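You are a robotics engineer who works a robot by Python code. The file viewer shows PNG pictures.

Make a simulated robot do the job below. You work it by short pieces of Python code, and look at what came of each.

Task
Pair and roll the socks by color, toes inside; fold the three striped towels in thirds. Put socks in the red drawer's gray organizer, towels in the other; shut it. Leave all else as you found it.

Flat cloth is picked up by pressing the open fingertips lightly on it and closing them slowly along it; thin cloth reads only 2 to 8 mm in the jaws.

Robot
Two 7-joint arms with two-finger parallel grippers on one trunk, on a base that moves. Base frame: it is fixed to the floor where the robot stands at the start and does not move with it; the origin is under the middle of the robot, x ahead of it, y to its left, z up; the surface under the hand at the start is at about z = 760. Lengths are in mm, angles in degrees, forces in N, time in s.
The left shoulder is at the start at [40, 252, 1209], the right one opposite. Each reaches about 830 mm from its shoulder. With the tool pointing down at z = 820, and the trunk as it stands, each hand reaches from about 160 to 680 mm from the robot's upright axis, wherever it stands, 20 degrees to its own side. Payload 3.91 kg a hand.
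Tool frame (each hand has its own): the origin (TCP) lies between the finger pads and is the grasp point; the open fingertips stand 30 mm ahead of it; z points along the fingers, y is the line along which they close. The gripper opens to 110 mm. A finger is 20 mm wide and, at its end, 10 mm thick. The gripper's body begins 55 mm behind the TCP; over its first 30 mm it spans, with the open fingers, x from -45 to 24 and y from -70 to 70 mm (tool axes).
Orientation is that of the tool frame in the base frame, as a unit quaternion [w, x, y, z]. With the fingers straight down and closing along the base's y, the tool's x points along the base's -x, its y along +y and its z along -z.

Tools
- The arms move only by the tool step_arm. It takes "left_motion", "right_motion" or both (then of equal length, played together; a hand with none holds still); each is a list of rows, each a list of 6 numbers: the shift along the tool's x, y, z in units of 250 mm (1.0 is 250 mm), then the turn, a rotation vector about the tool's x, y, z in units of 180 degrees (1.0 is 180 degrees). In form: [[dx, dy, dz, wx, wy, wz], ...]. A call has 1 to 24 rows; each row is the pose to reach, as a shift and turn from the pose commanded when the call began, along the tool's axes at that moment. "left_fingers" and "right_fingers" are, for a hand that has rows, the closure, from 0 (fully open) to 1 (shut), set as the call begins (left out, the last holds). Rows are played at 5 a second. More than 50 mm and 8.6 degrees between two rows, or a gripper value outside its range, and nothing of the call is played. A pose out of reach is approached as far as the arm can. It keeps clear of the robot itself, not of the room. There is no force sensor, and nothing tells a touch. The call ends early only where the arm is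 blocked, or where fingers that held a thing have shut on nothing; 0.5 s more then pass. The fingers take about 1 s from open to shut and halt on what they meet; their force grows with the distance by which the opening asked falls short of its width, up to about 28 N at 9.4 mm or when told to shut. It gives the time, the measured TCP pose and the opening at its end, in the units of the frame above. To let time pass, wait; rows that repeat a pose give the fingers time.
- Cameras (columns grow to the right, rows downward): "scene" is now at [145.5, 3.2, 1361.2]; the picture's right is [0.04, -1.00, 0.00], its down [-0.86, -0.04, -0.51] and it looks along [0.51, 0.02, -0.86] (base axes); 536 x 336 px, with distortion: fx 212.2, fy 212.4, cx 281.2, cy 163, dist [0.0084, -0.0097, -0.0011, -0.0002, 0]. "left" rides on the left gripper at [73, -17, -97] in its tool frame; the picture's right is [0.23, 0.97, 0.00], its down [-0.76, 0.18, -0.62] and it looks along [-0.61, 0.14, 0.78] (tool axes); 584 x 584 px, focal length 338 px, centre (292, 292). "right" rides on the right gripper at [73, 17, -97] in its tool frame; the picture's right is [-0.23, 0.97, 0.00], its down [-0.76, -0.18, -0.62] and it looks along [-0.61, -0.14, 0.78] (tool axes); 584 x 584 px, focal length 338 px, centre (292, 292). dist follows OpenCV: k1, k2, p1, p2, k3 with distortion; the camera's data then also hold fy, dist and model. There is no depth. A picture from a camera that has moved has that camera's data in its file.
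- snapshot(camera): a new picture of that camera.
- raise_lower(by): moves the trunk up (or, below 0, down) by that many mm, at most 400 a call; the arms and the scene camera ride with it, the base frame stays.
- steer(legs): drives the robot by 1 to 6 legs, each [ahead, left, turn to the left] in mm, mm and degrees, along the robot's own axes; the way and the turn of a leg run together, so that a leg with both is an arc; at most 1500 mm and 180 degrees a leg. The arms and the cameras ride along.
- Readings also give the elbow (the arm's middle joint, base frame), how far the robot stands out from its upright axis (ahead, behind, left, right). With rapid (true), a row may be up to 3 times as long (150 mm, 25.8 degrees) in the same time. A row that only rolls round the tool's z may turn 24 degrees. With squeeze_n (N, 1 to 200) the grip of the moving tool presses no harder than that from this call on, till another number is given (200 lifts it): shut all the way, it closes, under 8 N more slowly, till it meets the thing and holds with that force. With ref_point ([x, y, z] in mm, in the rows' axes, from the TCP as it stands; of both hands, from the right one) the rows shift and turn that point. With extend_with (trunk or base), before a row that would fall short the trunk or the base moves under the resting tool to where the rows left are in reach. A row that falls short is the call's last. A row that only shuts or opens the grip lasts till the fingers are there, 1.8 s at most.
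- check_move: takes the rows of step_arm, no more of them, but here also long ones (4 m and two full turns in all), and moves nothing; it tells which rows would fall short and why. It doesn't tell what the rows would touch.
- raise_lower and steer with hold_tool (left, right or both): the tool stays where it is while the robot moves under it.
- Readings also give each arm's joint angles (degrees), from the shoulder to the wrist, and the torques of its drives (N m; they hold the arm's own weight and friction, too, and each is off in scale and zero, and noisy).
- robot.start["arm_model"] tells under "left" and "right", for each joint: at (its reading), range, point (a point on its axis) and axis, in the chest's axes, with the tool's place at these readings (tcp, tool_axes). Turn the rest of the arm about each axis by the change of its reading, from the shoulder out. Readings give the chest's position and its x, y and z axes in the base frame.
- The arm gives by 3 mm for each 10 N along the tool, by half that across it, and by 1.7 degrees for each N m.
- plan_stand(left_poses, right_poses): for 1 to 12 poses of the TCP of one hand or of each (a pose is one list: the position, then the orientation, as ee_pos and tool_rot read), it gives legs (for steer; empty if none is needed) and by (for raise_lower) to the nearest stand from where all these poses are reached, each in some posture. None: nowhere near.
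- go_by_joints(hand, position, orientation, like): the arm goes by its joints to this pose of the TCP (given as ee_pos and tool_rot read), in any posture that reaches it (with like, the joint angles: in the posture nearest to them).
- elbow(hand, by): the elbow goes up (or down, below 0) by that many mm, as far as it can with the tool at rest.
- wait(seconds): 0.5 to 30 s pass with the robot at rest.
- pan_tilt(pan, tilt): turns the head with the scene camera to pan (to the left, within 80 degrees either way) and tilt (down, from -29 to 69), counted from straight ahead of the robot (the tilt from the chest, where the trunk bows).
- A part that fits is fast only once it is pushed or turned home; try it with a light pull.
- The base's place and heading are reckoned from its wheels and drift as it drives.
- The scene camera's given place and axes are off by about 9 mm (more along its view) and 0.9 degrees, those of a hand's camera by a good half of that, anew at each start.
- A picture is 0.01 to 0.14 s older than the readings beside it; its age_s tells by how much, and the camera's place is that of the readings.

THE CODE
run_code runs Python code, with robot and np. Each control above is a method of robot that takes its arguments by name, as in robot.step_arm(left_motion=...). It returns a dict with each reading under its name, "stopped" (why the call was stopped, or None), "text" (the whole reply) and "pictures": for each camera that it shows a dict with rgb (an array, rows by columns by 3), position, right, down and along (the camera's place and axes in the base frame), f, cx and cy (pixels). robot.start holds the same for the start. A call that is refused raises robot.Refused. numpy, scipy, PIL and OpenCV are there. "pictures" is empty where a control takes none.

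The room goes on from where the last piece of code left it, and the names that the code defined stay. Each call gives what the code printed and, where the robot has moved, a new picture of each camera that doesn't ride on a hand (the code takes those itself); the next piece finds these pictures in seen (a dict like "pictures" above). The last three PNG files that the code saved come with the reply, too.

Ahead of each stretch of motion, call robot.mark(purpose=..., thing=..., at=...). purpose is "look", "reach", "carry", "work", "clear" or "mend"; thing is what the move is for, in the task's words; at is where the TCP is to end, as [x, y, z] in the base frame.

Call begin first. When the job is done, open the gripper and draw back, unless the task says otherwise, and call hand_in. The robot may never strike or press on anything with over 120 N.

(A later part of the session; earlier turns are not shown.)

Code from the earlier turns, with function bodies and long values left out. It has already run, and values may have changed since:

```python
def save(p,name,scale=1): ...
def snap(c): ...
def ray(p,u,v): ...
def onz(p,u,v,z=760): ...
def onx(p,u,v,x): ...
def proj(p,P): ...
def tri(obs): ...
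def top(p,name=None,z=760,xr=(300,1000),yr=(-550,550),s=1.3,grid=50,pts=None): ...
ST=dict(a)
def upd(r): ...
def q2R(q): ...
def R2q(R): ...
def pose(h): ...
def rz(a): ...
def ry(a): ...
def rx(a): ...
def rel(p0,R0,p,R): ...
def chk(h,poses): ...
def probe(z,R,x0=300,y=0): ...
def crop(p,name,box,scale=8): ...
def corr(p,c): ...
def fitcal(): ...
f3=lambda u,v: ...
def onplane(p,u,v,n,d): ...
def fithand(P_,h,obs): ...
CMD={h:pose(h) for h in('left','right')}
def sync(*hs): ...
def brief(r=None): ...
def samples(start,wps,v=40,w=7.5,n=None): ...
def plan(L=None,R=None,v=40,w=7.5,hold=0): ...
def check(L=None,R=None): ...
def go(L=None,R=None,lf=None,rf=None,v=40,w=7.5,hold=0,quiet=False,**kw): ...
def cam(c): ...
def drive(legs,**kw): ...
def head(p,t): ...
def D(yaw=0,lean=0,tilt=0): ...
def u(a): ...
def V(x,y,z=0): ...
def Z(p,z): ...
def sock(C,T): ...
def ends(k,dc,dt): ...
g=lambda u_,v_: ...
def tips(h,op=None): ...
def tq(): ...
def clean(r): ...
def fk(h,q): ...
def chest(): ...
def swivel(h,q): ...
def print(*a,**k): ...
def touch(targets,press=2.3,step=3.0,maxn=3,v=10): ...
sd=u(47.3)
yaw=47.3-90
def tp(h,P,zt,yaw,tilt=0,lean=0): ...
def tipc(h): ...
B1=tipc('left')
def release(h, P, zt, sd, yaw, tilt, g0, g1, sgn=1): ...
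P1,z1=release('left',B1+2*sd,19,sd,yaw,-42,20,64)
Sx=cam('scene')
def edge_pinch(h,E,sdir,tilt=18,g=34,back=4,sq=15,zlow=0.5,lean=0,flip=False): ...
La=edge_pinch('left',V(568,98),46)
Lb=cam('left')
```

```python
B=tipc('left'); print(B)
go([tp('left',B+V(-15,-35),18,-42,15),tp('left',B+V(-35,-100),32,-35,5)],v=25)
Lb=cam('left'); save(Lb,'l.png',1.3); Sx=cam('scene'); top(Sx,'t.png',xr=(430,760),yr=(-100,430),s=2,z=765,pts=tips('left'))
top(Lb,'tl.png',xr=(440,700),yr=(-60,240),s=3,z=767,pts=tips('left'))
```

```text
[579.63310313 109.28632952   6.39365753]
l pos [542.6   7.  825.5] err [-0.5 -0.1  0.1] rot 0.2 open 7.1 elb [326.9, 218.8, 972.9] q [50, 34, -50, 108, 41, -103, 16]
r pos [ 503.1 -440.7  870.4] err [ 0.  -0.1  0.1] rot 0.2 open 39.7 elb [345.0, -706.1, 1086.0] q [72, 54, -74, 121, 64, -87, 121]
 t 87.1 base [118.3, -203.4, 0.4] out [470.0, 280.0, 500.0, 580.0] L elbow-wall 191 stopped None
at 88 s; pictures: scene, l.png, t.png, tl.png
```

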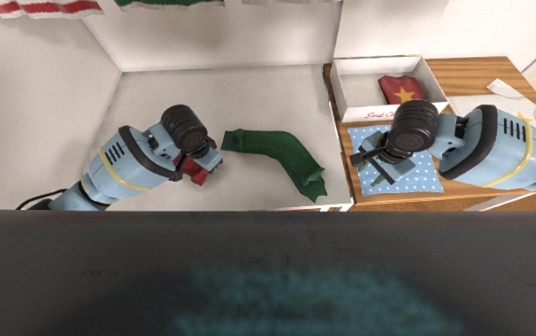

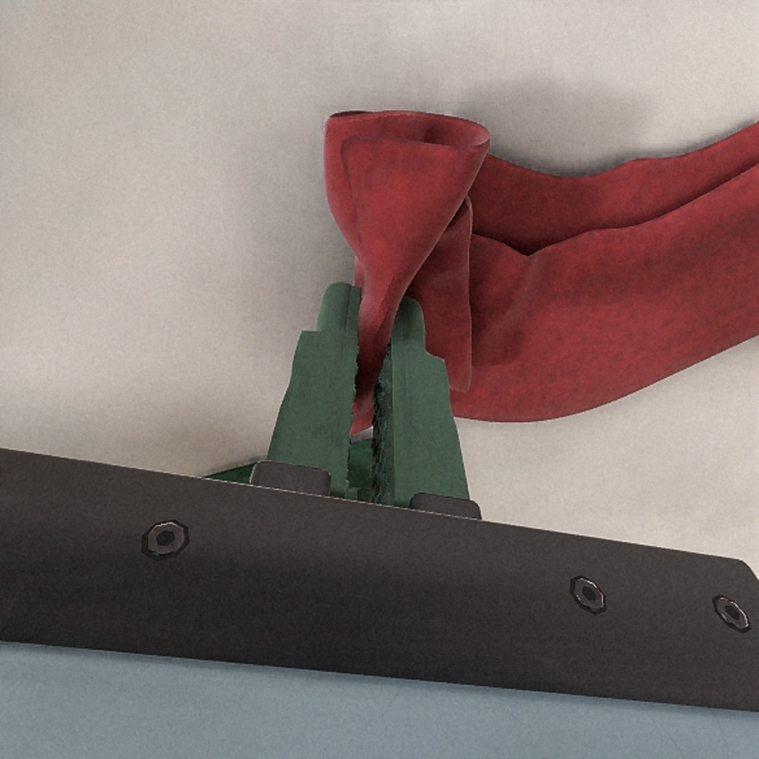

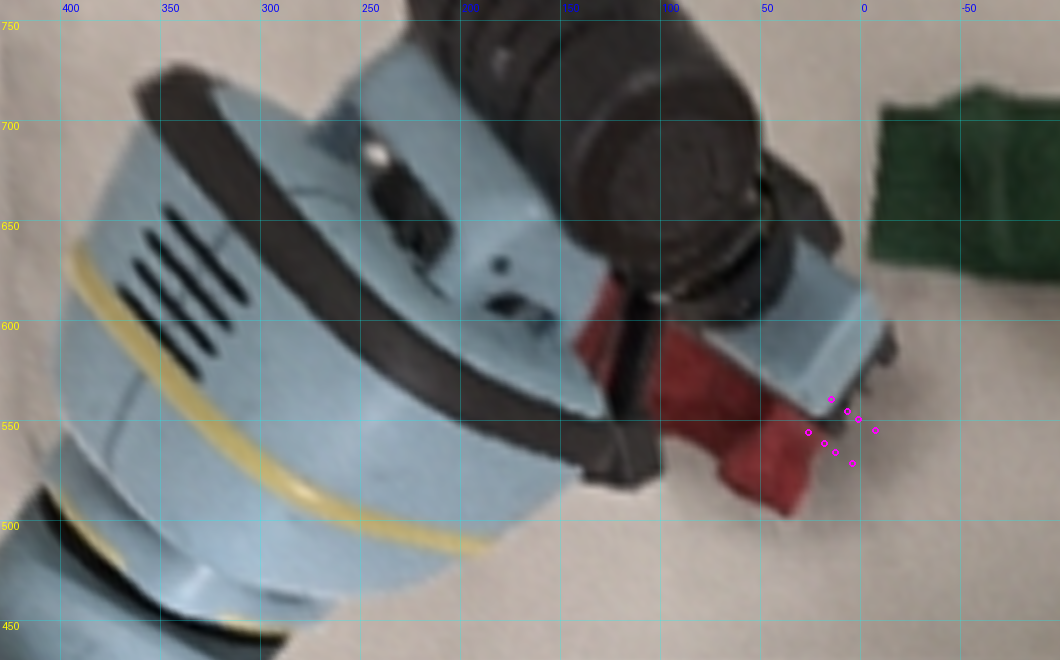

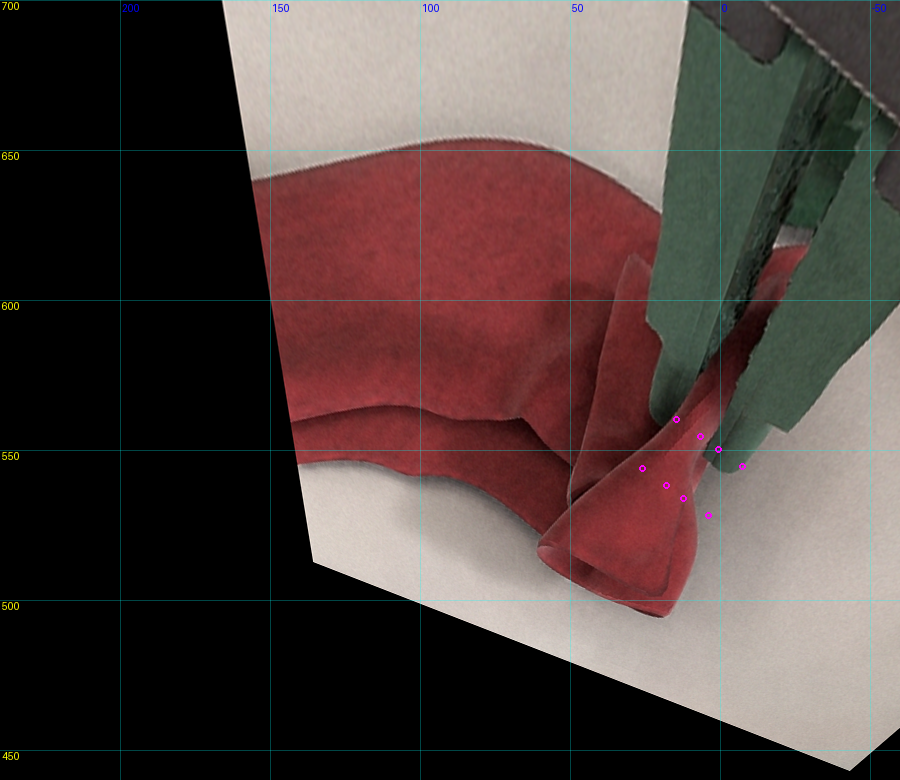

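```python
robot.mark(purpose='work',thing='roll the red socks',at=[580,103,810])
F=V(575,86)
L=[tp('left',V(553,28),54,-31,-12),tp('left',V(565,58),54,-24,-32),tp('left',V(573,82),38,-19,-42),tp('left',F,25,-19,-42)]
print(check(L))
go(L,v=20,w=8)
La=cam('left'); save(La,'la.png',1.1)
sd=u(71)
P1,z1=release('left',F,25,sd,-19,-42,8,60)
go([tp('left',P1+36*sd,z1+6,-19,-42),tp('left',P1+40*sd,z1+30,-19,-25),tp('left',P1,66,-15,0)],v=20,w=8)
Lb=cam('left'); save(Lb,'l.png',1.3); top(Lb,'tl.png',xr=(460,700),yr=(-40,240),s=3,z=778,pts=tips('left'))
```

```text
every row is in reach
l pos [581.6 105.1 811.5] err [0.1 0.1 0.7] rot 0.3 open 6.4 elb [315.8, 239.1, 980.1] q [47, 36, -24, 71, 83, -98, -10]
r pos [ 503.1 -441.   870.3] err [ 0.  -0.4  0. ] rot 0.2 open 39.7 elb [345.0, -706.1, 1086.0] q [72, 54, -74, 121, 64, -87, 121]
 t 89.8 base [118.3, -203.4, 0.4] out [550.0, 280.0, 520.0, 580.0] L elbow-wall 170 stopped None
l pos [569.   67.5 860.2] err [ 0.3 -0.2  0.7] rot 0.2 open 60.2 elb [325.0, 248.9, 996.0] q [51, 40, -40, 105, 51, -104, 26]
r pos [ 503.2 -440.7  870.3] err [ 0.1 -0.1  0. ] rot 0.2 open 39.7 elb [344.9, -704.9, 1086.1] q [72, 54, -74, 121, 64, -87, 121]
 t 93.6 base [118.3, -203.4, 0.4] out [500.0, 280.0, 530.0, 580.0] L elbow-wall 161 stopped None
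at 94 s; pictures: scene, la.png, l.png, tl.png
```

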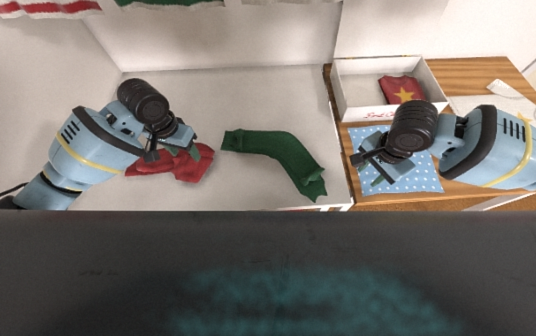

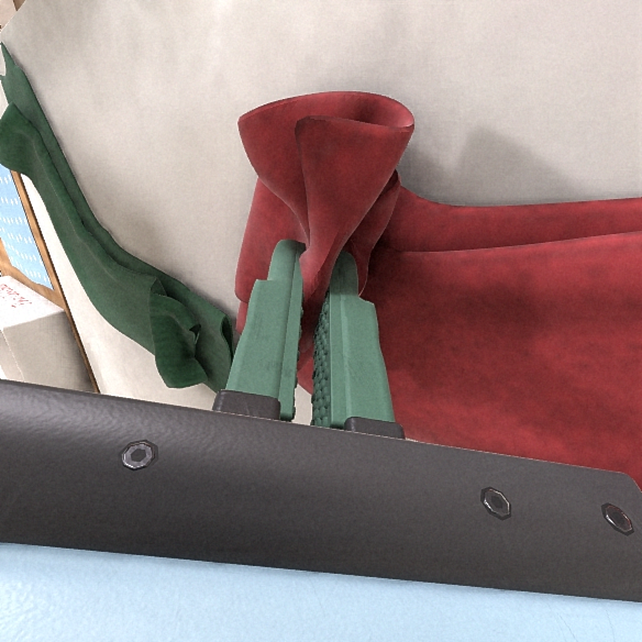

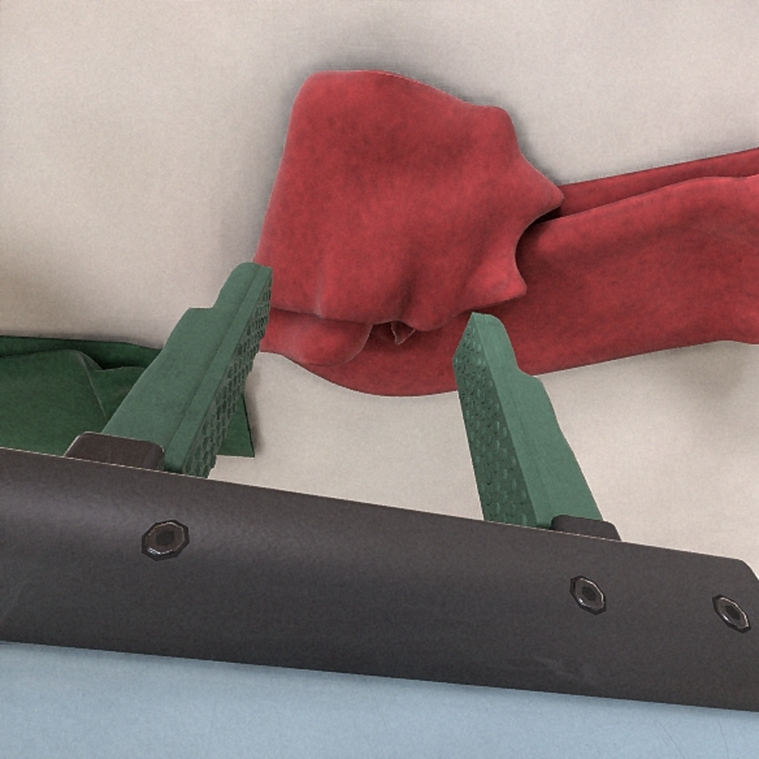

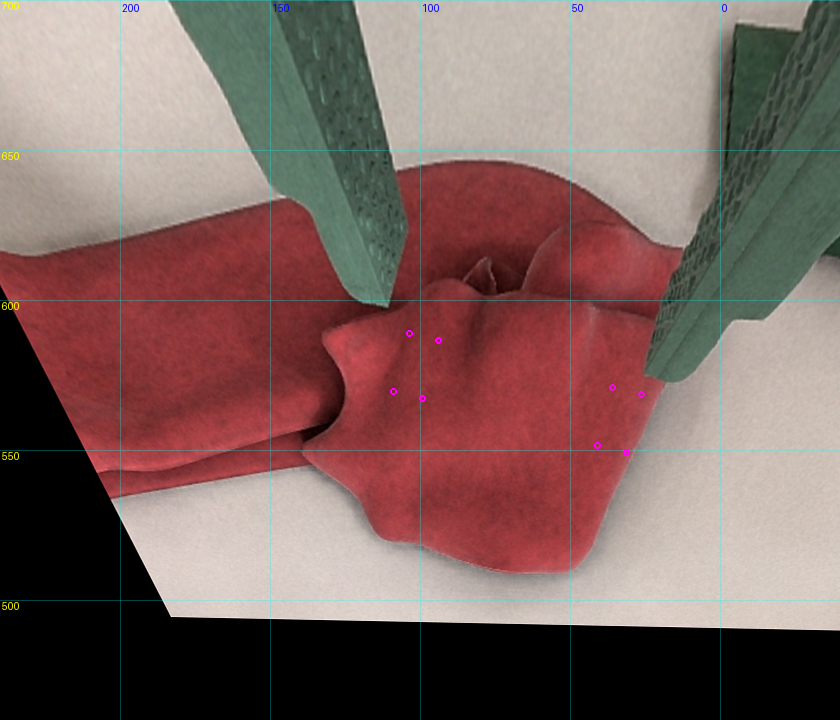

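```python
robot.mark(purpose='mend',thing='tuck the red toes inside',at=[567,76,806])
P=V(567,76)
go([tp('left',P,35,-8),tp('left',P,12,-8)],lf=42,v=14,quiet=True); print((pose('left')[0]-CMD['left'][0]).round(1))
La=cam('left'); save(La,'la.png',1.1)
go([tp('left',P,12,-8)],lf=0,hold=3,squeeze_n=12)
Lc=cam('left'); save(Lc,'lc.png',1.1)
go([tp('left',V(567,62),36,-8),tp('left',V(568,52),54,-6)],v=15)
Lb=cam('left'); save(Lb,'l.png',1.3)
```

```text
[-0.3 -0.2  0. ]
l pos [566.2  75.4 806.1] err [-0.8 -0.6  0.6] rot 0.1 open 6.4 elb [308.2, 243.9, 980.1] q [46, 38, -40, 100, 47, -97, 29]
r pos [ 503.  -440.9  870.2] err [-0.1 -0.3 -0.1] rot 0.0 open 39.7 elb [344.1, -705.9, 1086.2] q [72, 54, -74, 121, 64, -87, 121]
 t 98.3 base [118.3, -203.4, 0.4] out [500.0, 280.0, 520.0, 580.0] L elbow-wall 164 stopped None
l pos [567.5  52.3 847.6] err [-0.5  0.3  0.1] rot 0.3 open 6.2 elb [324.1, 234.0, 983.0] q [50, 36, -40, 104, 48, -104, 35]
r pos [ 503.1 -440.9  870.3] err [ 0.  -0.3  0. ] rot 0.2 open 39.7 elb [345.0, -706.1, 1086.1] q [72, 54, -74, 121, 64, -87, 121]
 t 99.6 base [118.3, -203.4, 0.4] out [500.0, 280.0, 510.0, 580.0] L elbow-wall 175 stopped None
at 100 s; pictures: scene, la.png, lc.png, l.png
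```

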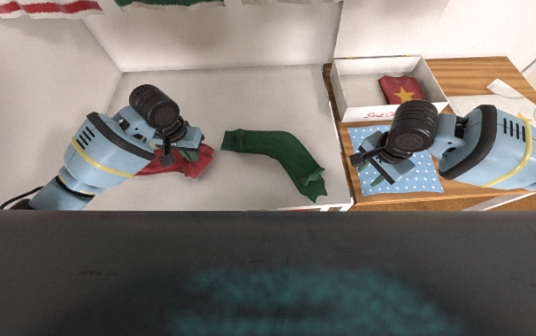

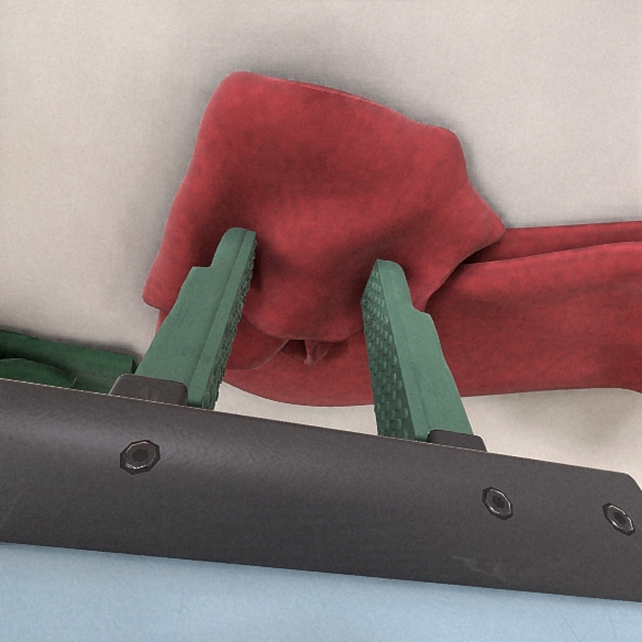

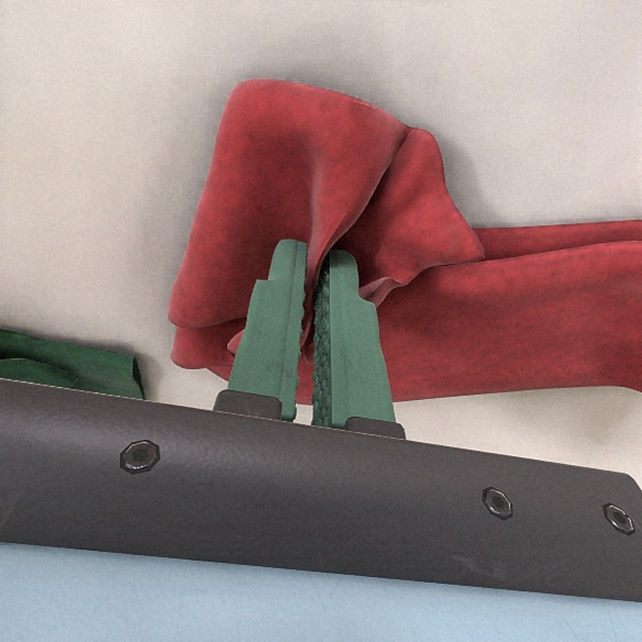

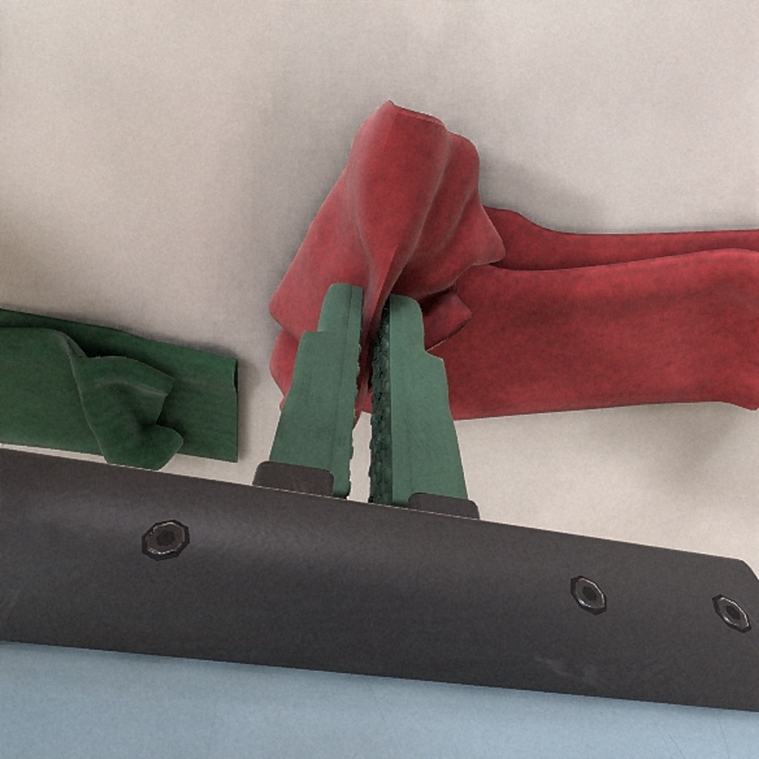

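```python
robot.mark(purpose='work',thing='roll the red socks',at=[596,105,815])
go([tp('left',V(573,54),60,-9,-25),tp('left',V(579,62),56,-12,-48)],v=15,w=8,quiet=True)
La=cam('left'); save(La,'la.png',1.1)
go([tp('left',V(585,74),42,-14,-48),tp('left',V(590,88),30,-14,-45)],v=10,w=8)
Lb=cam('left'); save(Lb,'l.png',1.3); Sx=cam('scene'); crop(Sx,'c.png',(110,110,240,200),8)
```

```text
l pos [595.2 108.9 814.5] err [ 0.1  0.3 -0.2] rot 0.2 open 6.0 elb [320.9, 235.0, 980.8] q [48, 35, -22, 67, 85, -97, -9]
r pos [ 503.1 -440.8  870.2] err [ 0.  -0.2 -0.1] rot 0.0 open 39.7 elb [344.2, -706.0, 1086.1] q [72, 54, -74, 121, 64, -87, 121]
 t 103.1 base [118.3, -203.4, 0.4] out [550.0, 280.0, 520.0, 580.0] L elbow-wall 174 stopped None
at 103 s; pictures: scene, la.png, l.png, c.png
```

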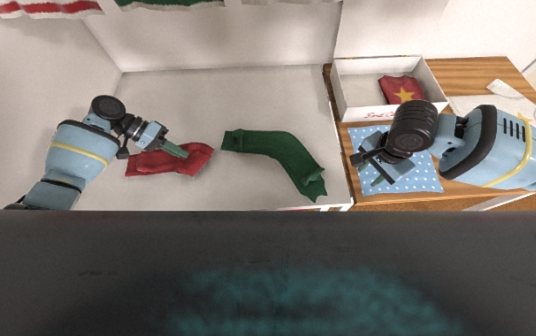

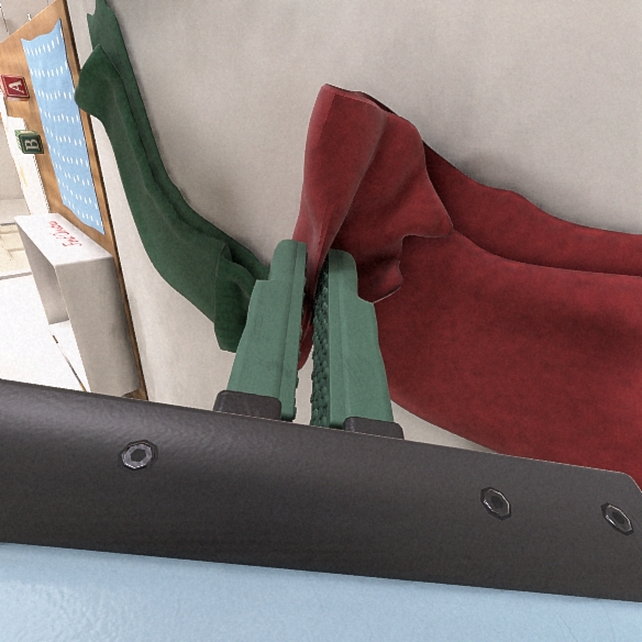

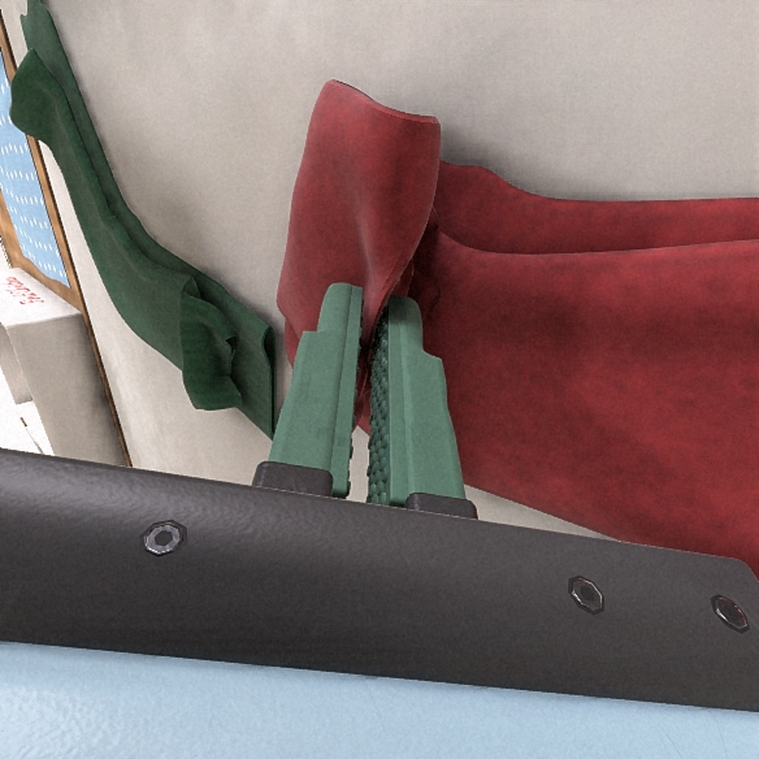

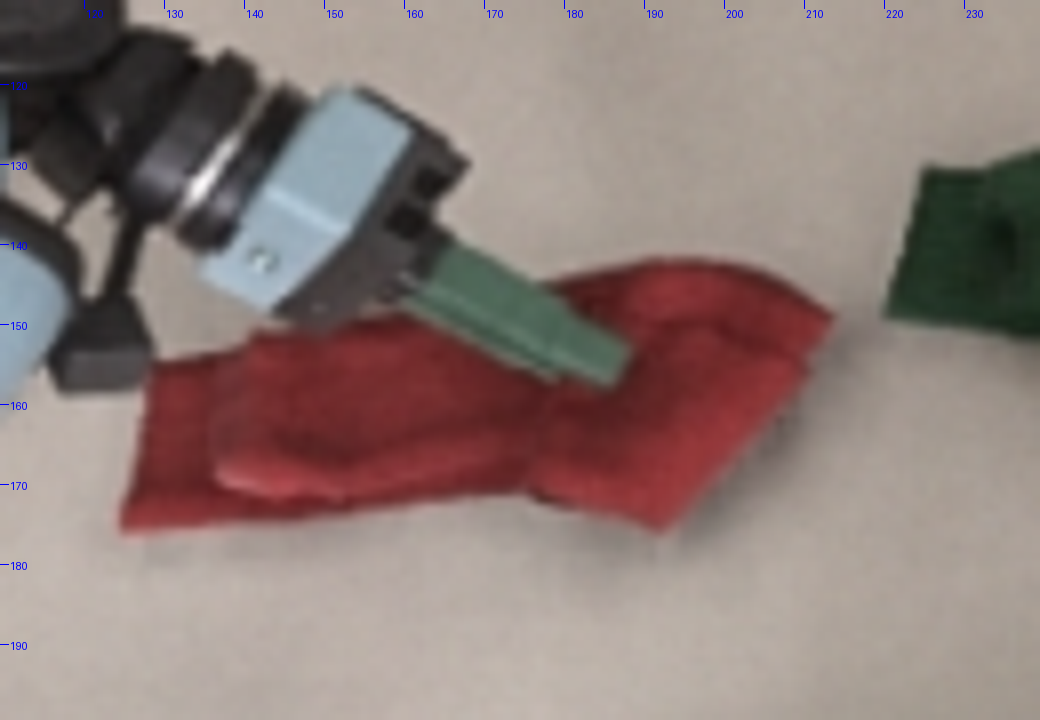

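```python
def release2(h,P,zt,sdir,tilt,g0,g1,lean=0):
    # open with the rear finger at rest: the front finger leaves the bundle without rubbing along it
    a=np.radians(abs(tilt)); d=(g1-g0)/2; sd=u(sdir)
    P1=P+d*np.cos(a)*sd; z1=zt-d*np.sin(a)*0.4
    go(**{h[0].upper():[tp(h,P1,z1,sdir-90,tilt,lean)],h[0]+'f':g1},v=d/2.5,quiet=True)
    return P1,z1
sd=u(76); P=V(591,92)
go([tp('left',P,27,-14,-20)],v=10,w=8,quiet=True)
P1,z1=release2('left',P,27,76,-20,6,50)
go([tp('left',P1+8*sd,z1+22,-14,-12),tp('left',V(580,60),66,-14,0)],v=20,w=8)
Lb=cam('left'); save(Lb,'l.png',1.3); top(Lb,'tl.png',xr=(460,700),yr=(-40,240),s=3,z=778,pts=tips('left'))
```

```text
l pos [579.9  59.9 859.7] err [-0.1 -0.1  0.2] rot 0.1 open 50.5 elb [333.9, 235.9, 991.0] q [52, 37, -40, 102, 50, -105, 26]
r pos [ 503.2 -440.9  870.2] err [ 0.1 -0.3 -0.1] rot 0.2 open 39.7 elb [344.9, -706.0, 1086.0] q [72, 54, -74, 121, 64, -87, 121]
 t 107.3 base [118.3, -203.4, 0.4] out [520.0, 280.0, 520.0, 580.0] L elbow-wall 174 stopped None
at 107 s; pictures: scene, l.png, tl.png
```

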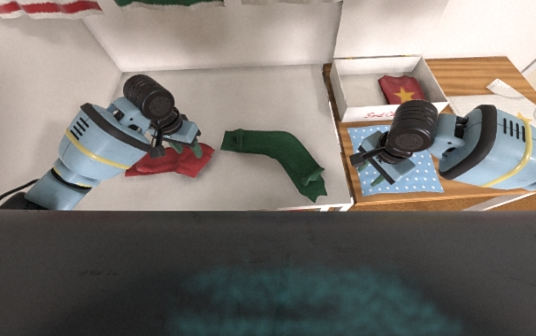

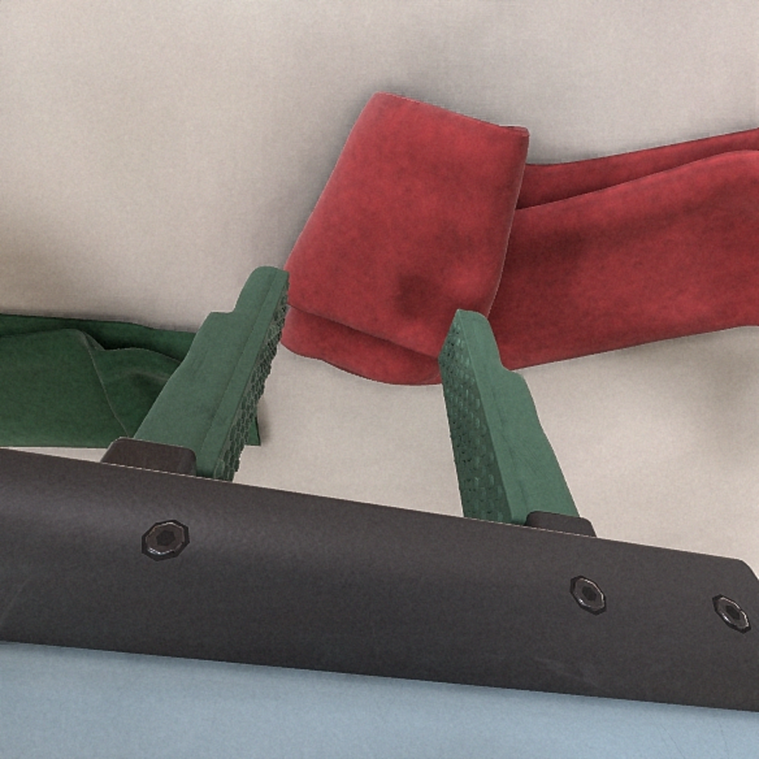

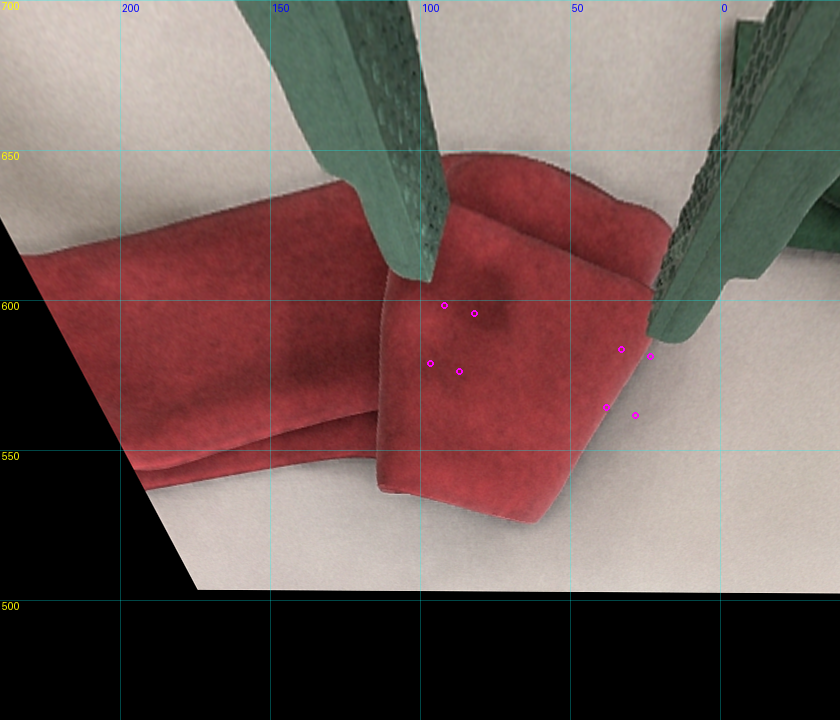

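```python
La=edge_pinch('left',V(580,30),64,tilt=18,g=42,back=4); save(La,'la.png',1.1)
Lb=cam('left'); save(Lb,'lb.png',1.1)
B=tipc('left'); print(B)
go([tp('left',V(588,58),36,-18,8),tp('left',V(590,85),58,-4,-8)],v=16,w=8)
Lc=cam('left'); save(Lc,'lc.png',1.1)
```

```text
down err [-0.3 -0.4  0.5]
l pos [584.3  38.9 799.6] err [-0.4 -0.7  0.6] rot 0.3 open 10.1 elb [347.1, 210.1, 981.8] q [54, 33, -57, 98, 30, -101, 23]
r pos [ 503.  -440.9  870.2] err [-0.1 -0.3 -0.1] rot 0.0 open 39.7 elb [344.9, -706.0, 1086.0] q [72, 54, -74, 121, 64, -87, 121]
 t 110.5 base [118.3, -203.4, 0.4] out [500.0, 280.0, 490.0, 580.0] L elbow-wall 201 stopped None
[588.43484913  47.3725782    7.61985882]
l pos [590.5  89.5 851.6] err [0.2 0.3 0.4] rot 0.2 open 6.2 elb [319.1, 250.8, 992.9] q [49, 40, -34, 97, 57, -99, 28]
r pos [ 503.1 -440.9  870.2] err [ 0.  -0.3 -0.1] rot 0.0 open 39.7 elb [344.1, -706.0, 1085.9] q [72, 54, -74, 121, 64, -87, 121]
 t 112.7 base [118.3, -203.4, 0.4] out [530.0, 280.0, 530.0, 580.0] L elbow-wall 158 stopped None
at 113 s; pictures: scene, la.png, lb.png, lc.png
```

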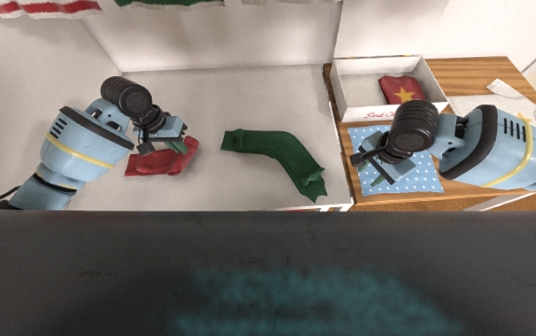

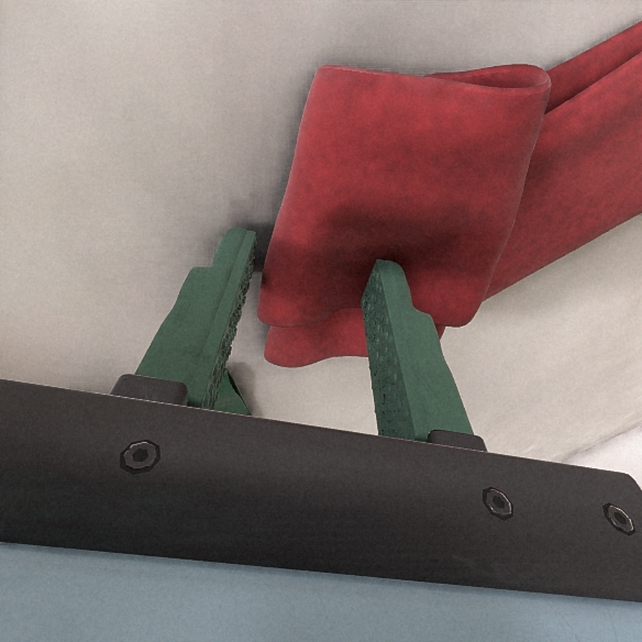

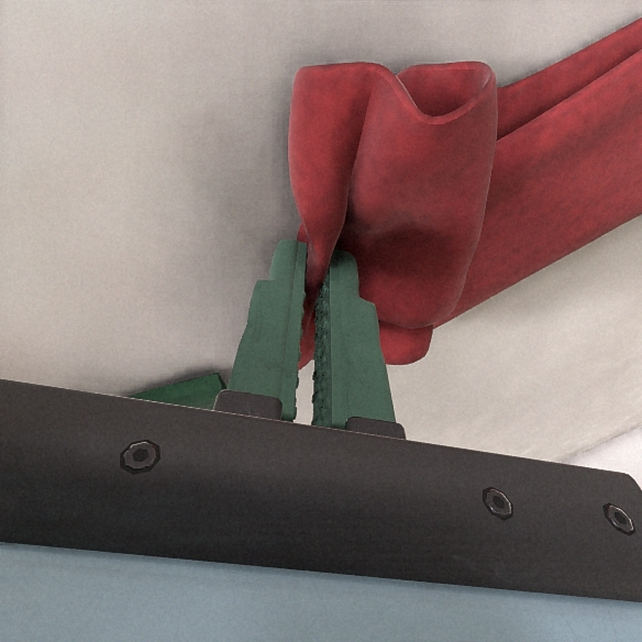

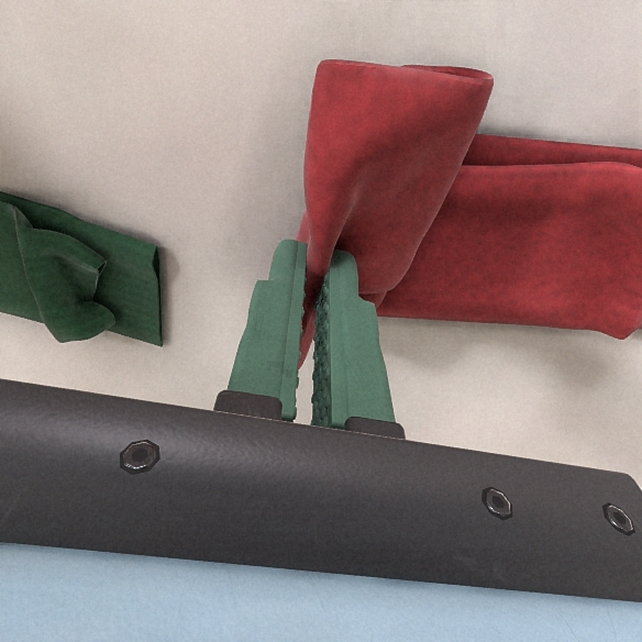

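```python
go([tp('left',V(590,92),64,2,-30),tp('left',V(590,104),62,8,-48)],v=15,w=8,quiet=True)
La=cam('left'); save(La,'la.png',1.1)
go([tp('left',V(589,132),49,13,-48),tp('left',V(587,156),34,16,-45)],v=12,w=8)
Lb=cam('left'); save(Lb,'lb.png',1.1); Sx=cam('scene'); crop(Sx,'c.png',(110,110,240,200),8)
```

```text
l pos [580.9 176.7 818.9] err [-0.3  0.3  0.2] rot 0.3 open 6.1 elb [238.8, 274.1, 973.1] q [30, 43, -6, 80, 87, -81, 10]
r pos [ 503.  -440.8  870.3] err [-0.1 -0.2  0. ] rot 0.2 open 39.7 elb [345.1, -705.9, 1086.2] q [72, 54, -74, 121, 64, -87, 121]
 t 117.0 base [118.3, -203.4, 0.4] out [500.0, 280.0, 580.0, 580.0] L elbow-wall 129 stopped None
at 117 s; pictures: scene, la.png, lb.png, c.png
```

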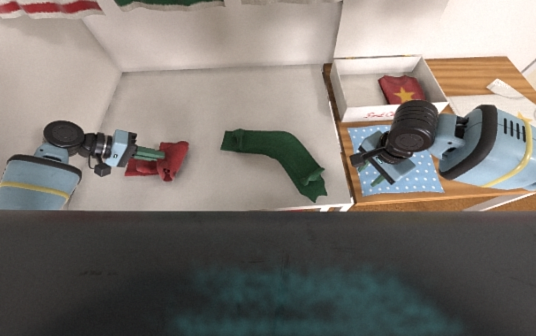

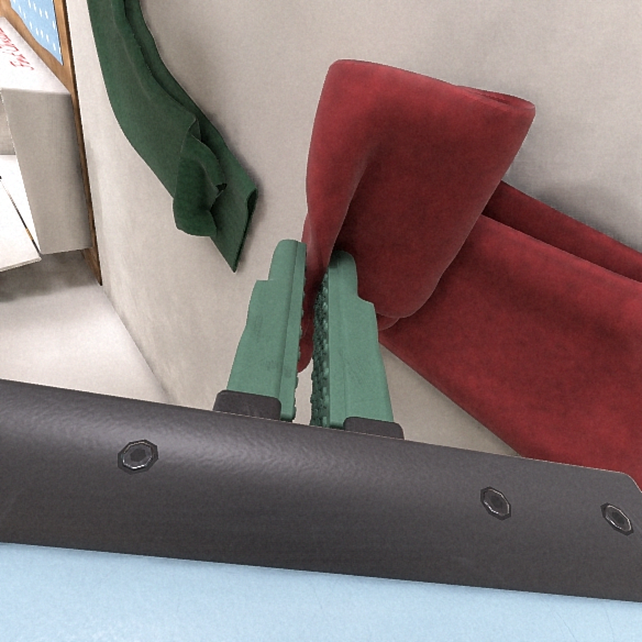

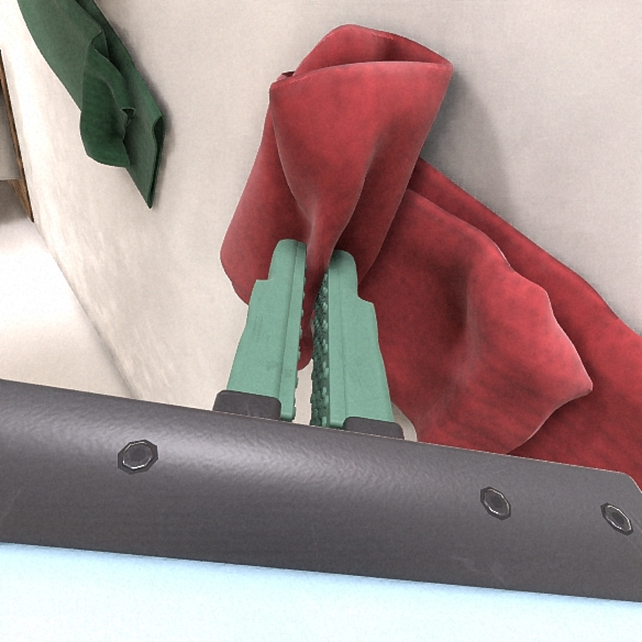

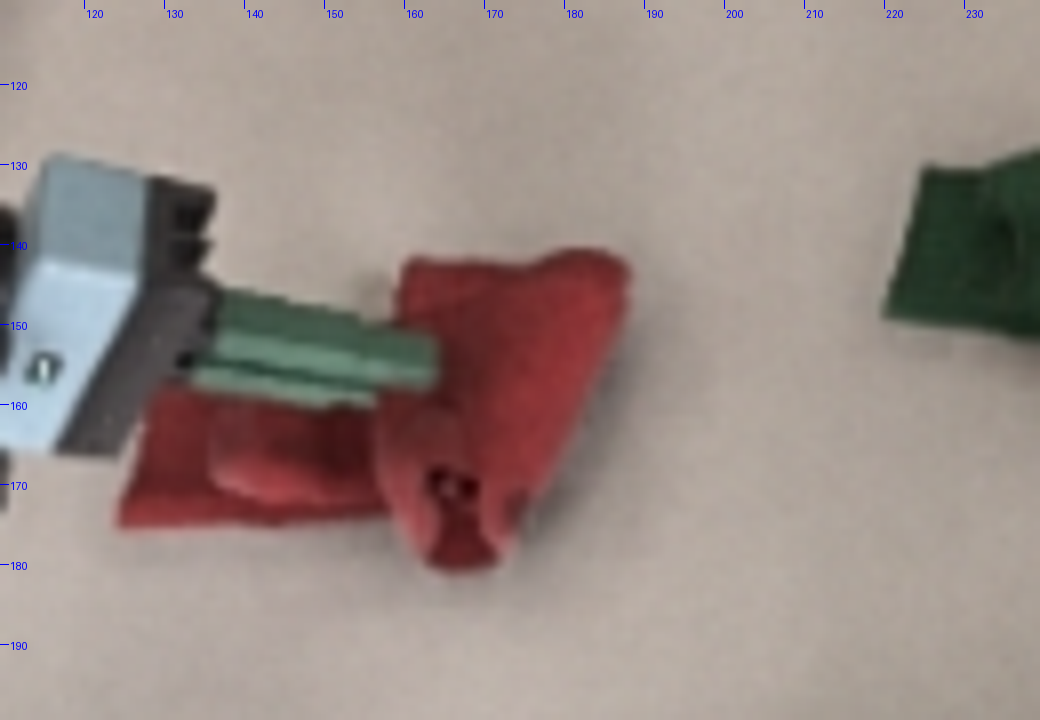

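```python
go([tp('left',V(590,176),30,16,-42)],v=8,w=8)
Lb=cam('left'); save(Lb,'lb.png',1.1); Sx=cam('scene'); crop(Sx,'c.png',(110,110,240,200),8)
top(Sx,'t.png',xr=(460,700),yr=(0,350),s=3,z=772,pts=tips('left'))
```

```text
l pos [583.9 195.2 815.8] err [-0.6 -0.1  0. ] rot 0.1 open 6.1 elb [243.0, 279.1, 979.1] q [31, 44, -7, 78, 86, -82, 9]
r pos [ 503.1 -440.9  870.2] err [ 0.  -0.3 -0.1] rot 0.0 open 39.7 elb [345.1, -705.9, 1086.2] q [72, 54, -74, 121, 64, -87, 121]
 t 118.3 base [118.3, -203.4, 0.4] out [500.0, 280.0, 590.0, 580.0] L elbow-wall 124 stopped None
at 119 s; pictures: scene, lb.png, c.png, t.png
```

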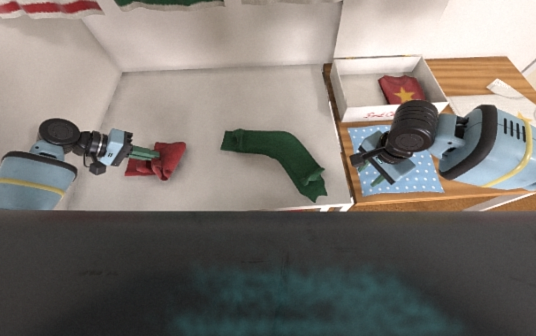

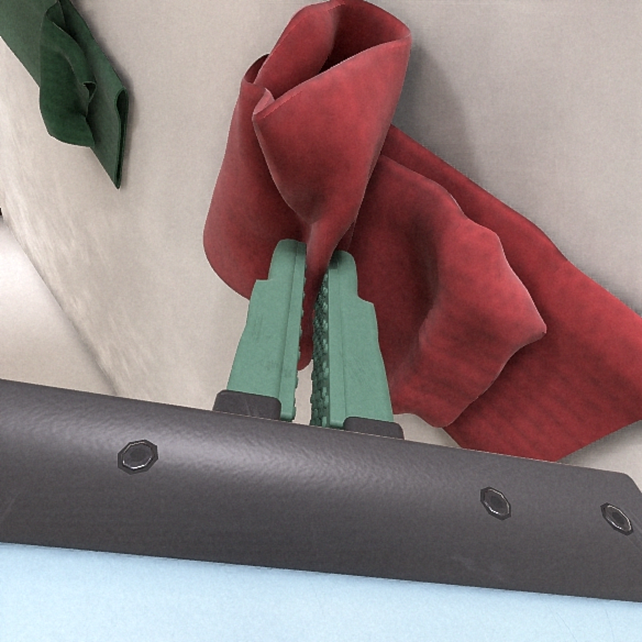

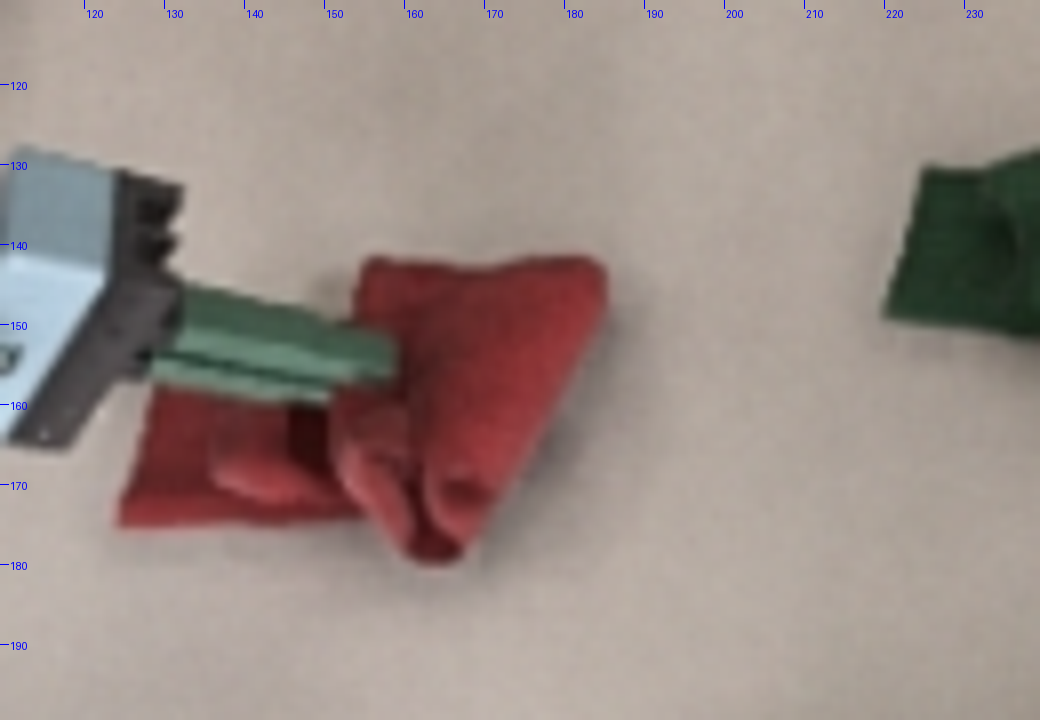

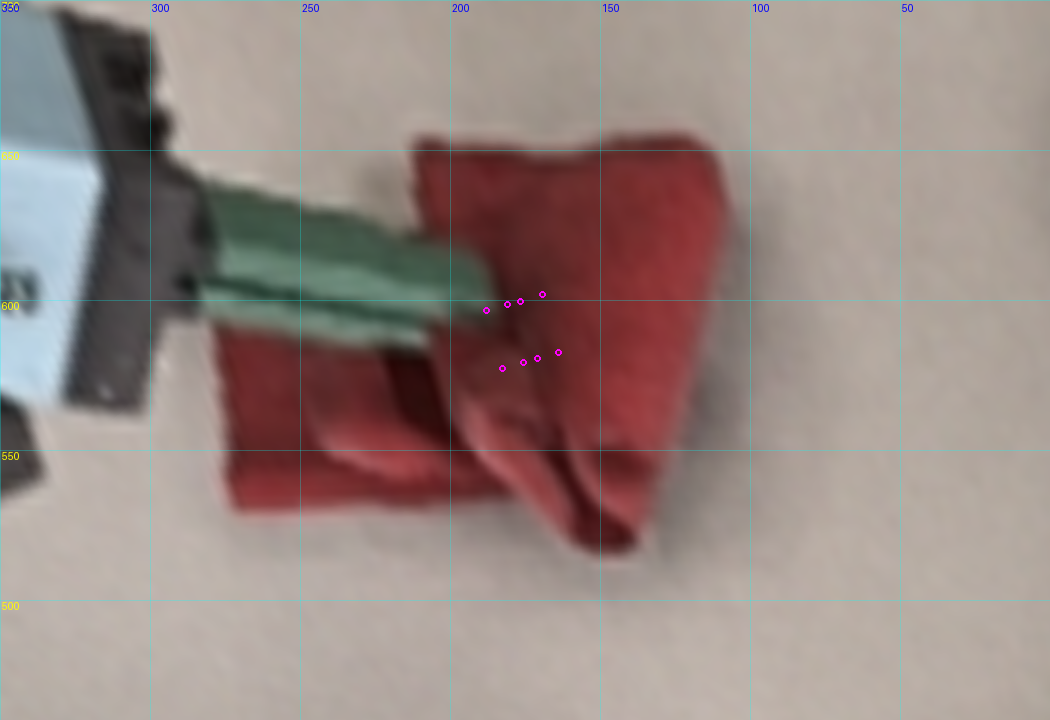

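```python
P=V(590,176); sd=u(104)
go([tp('left',P,28,14,-20)],v=10,w=8,quiet=True)
P1,z1=release2('left',P,28,104,-20,6,50)
go([tp('left',P1+5*sd,z1+24,10,-12),tp('left',V(580,140),72,-5,0)],v=20,w=8)
Lb=cam('left'); save(Lb,'l.png',1.3); top(Lb,'tl.png',xr=(470,700),yr=(40,320),s=3,z=778,pts=tips('left'))
Sx=cam('scene'); crop(Sx,'c.png',(110,110,240,200),8)
```

```text
l pos [580.3 139.9 865.7] err [ 0.3 -0.1  0.2] rot 0.3 open 50.0 elb [307.9, 274.8, 1010.1] q [49, 45, -33, 100, 54, -102, 26]
r pos [ 503.2 -440.8  870.2] err [ 0.1 -0.2 -0.1] rot 0.2 open 39.7 elb [344.9, -706.1, 1086.0] q [72, 54, -74, 121, 64, -87, 121]
 t 126.1 base [118.3, -203.4, 0.4] out [510.0, 280.0, 560.0, 580.0] L elbow-wall 133 stopped None
at 126 s; pictures: scene, l.png, tl.png, c.png
```

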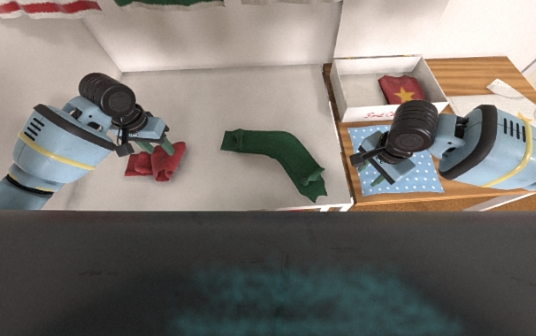

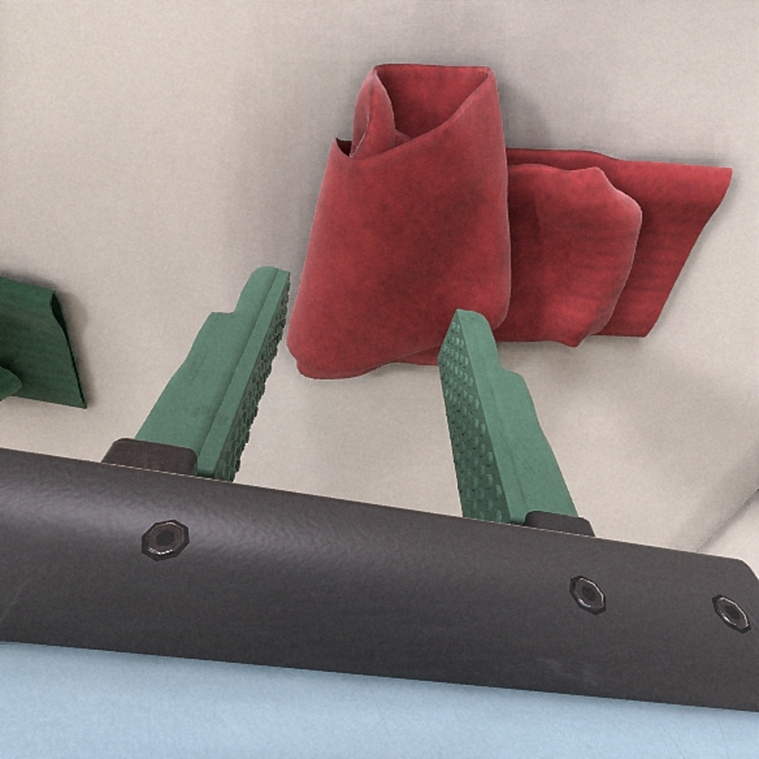

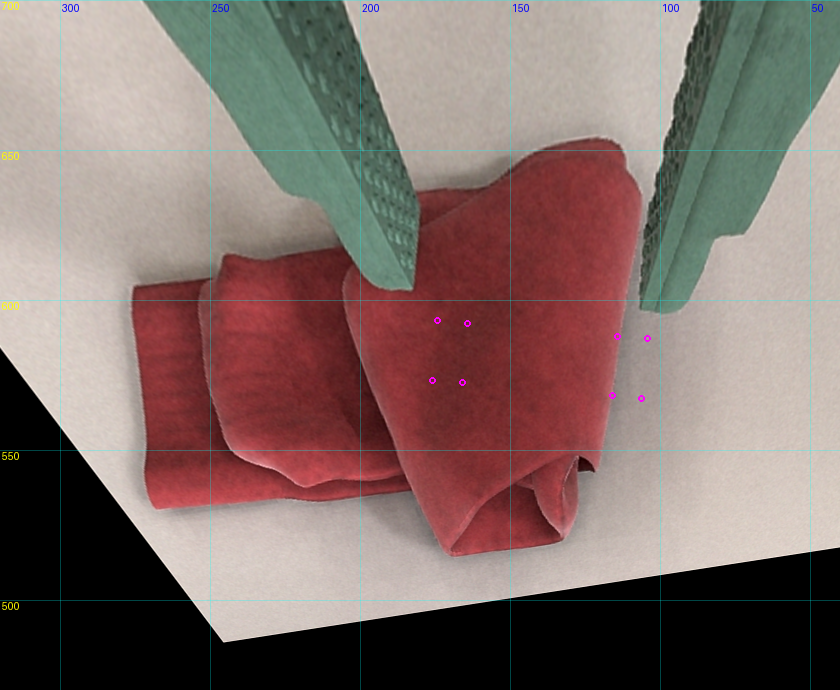

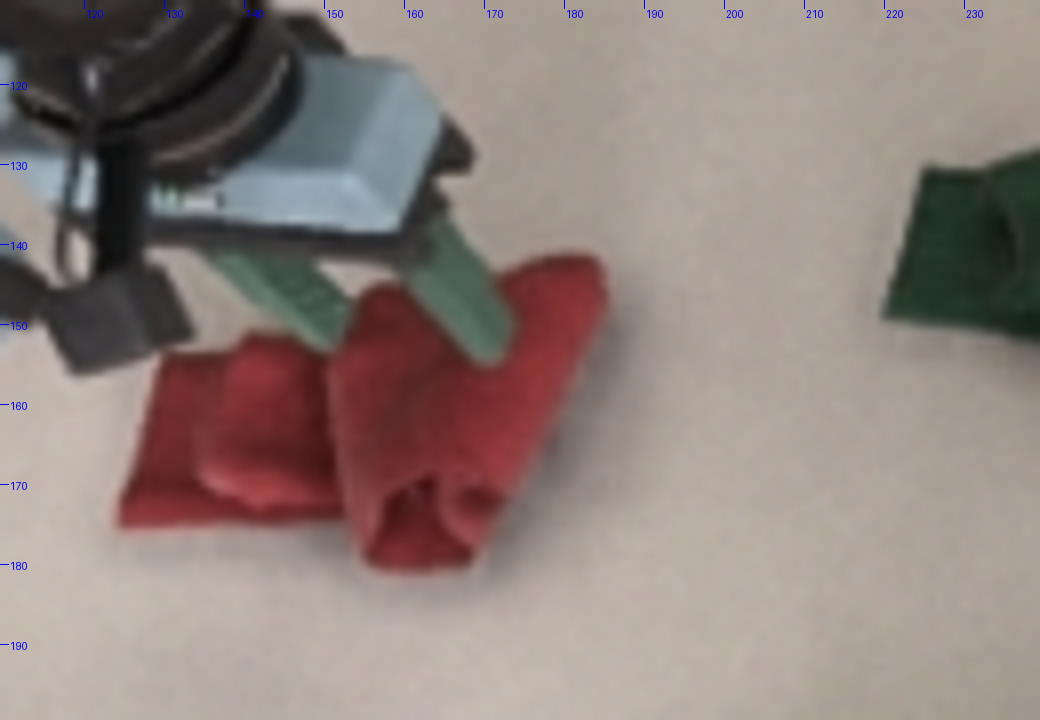

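```python
La=edge_pinch('left',V(582,113),86,tilt=20,g=50,back=5); save(La,'la.png',1.)
B=tipc('left'); print(B)
go([tp('left',V(582,124),34,-2,8),tp('left',V(580,118),62,0,-18),tp('left',V(578,124),68,3,-42)],v=16,w=8)
Lb=cam('left'); save(Lb,'lb.png',1.1); Sx=cam('scene'); top(Sx,'t.png',xr=(460,700),yr=(0,350),s=3,z=765,pts=tips('left'))
```

```text
down err [-0.5 -0.2 -0.1]
l pos [583.1 125.3 802.8] err [0.2 0.1 1.8] rot 0.6 open 16.1 elb [327.0, 238.0, 986.9] q [51, 38, -48, 95, 31, -104, 33]
r pos [ 502.8 -440.9  870.2] err [-0.3 -0.3 -0.1] rot 0.2 open 39.7 elb [344.9, -706.1, 1086.0] q [72, 54, -74, 121, 64, -87, 121]
 t 129.8 base [118.3, -203.4, 0.4] out [510.0, 280.0, 520.0, 580.0] L elbow-wall 172 stopped None
[583.99464677 135.78836581  11.20740685]
l pos [577.5 143.9 854.2] err [ 0.6 -0.1  0.4] rot 0.3 open 12.5 elb [261.9, 279.1, 985.9] q [36, 44, -13, 85, 87, -88, 10]
r pos [ 503.2 -440.9  870.3] err [ 0.1 -0.3  0. ] rot 0.0 open 39.7 elb [344.9, -706.1, 1086.0] q [72, 54, -74, 121, 64, -87, 121]
 t 132.8 base [118.3, -203.4, 0.4] out [500.0, 280.0, 560.0, 580.0] L elbow-wall 126 stopped None
at 133 s; pictures: scene, la.png, lb.png, t.png
```

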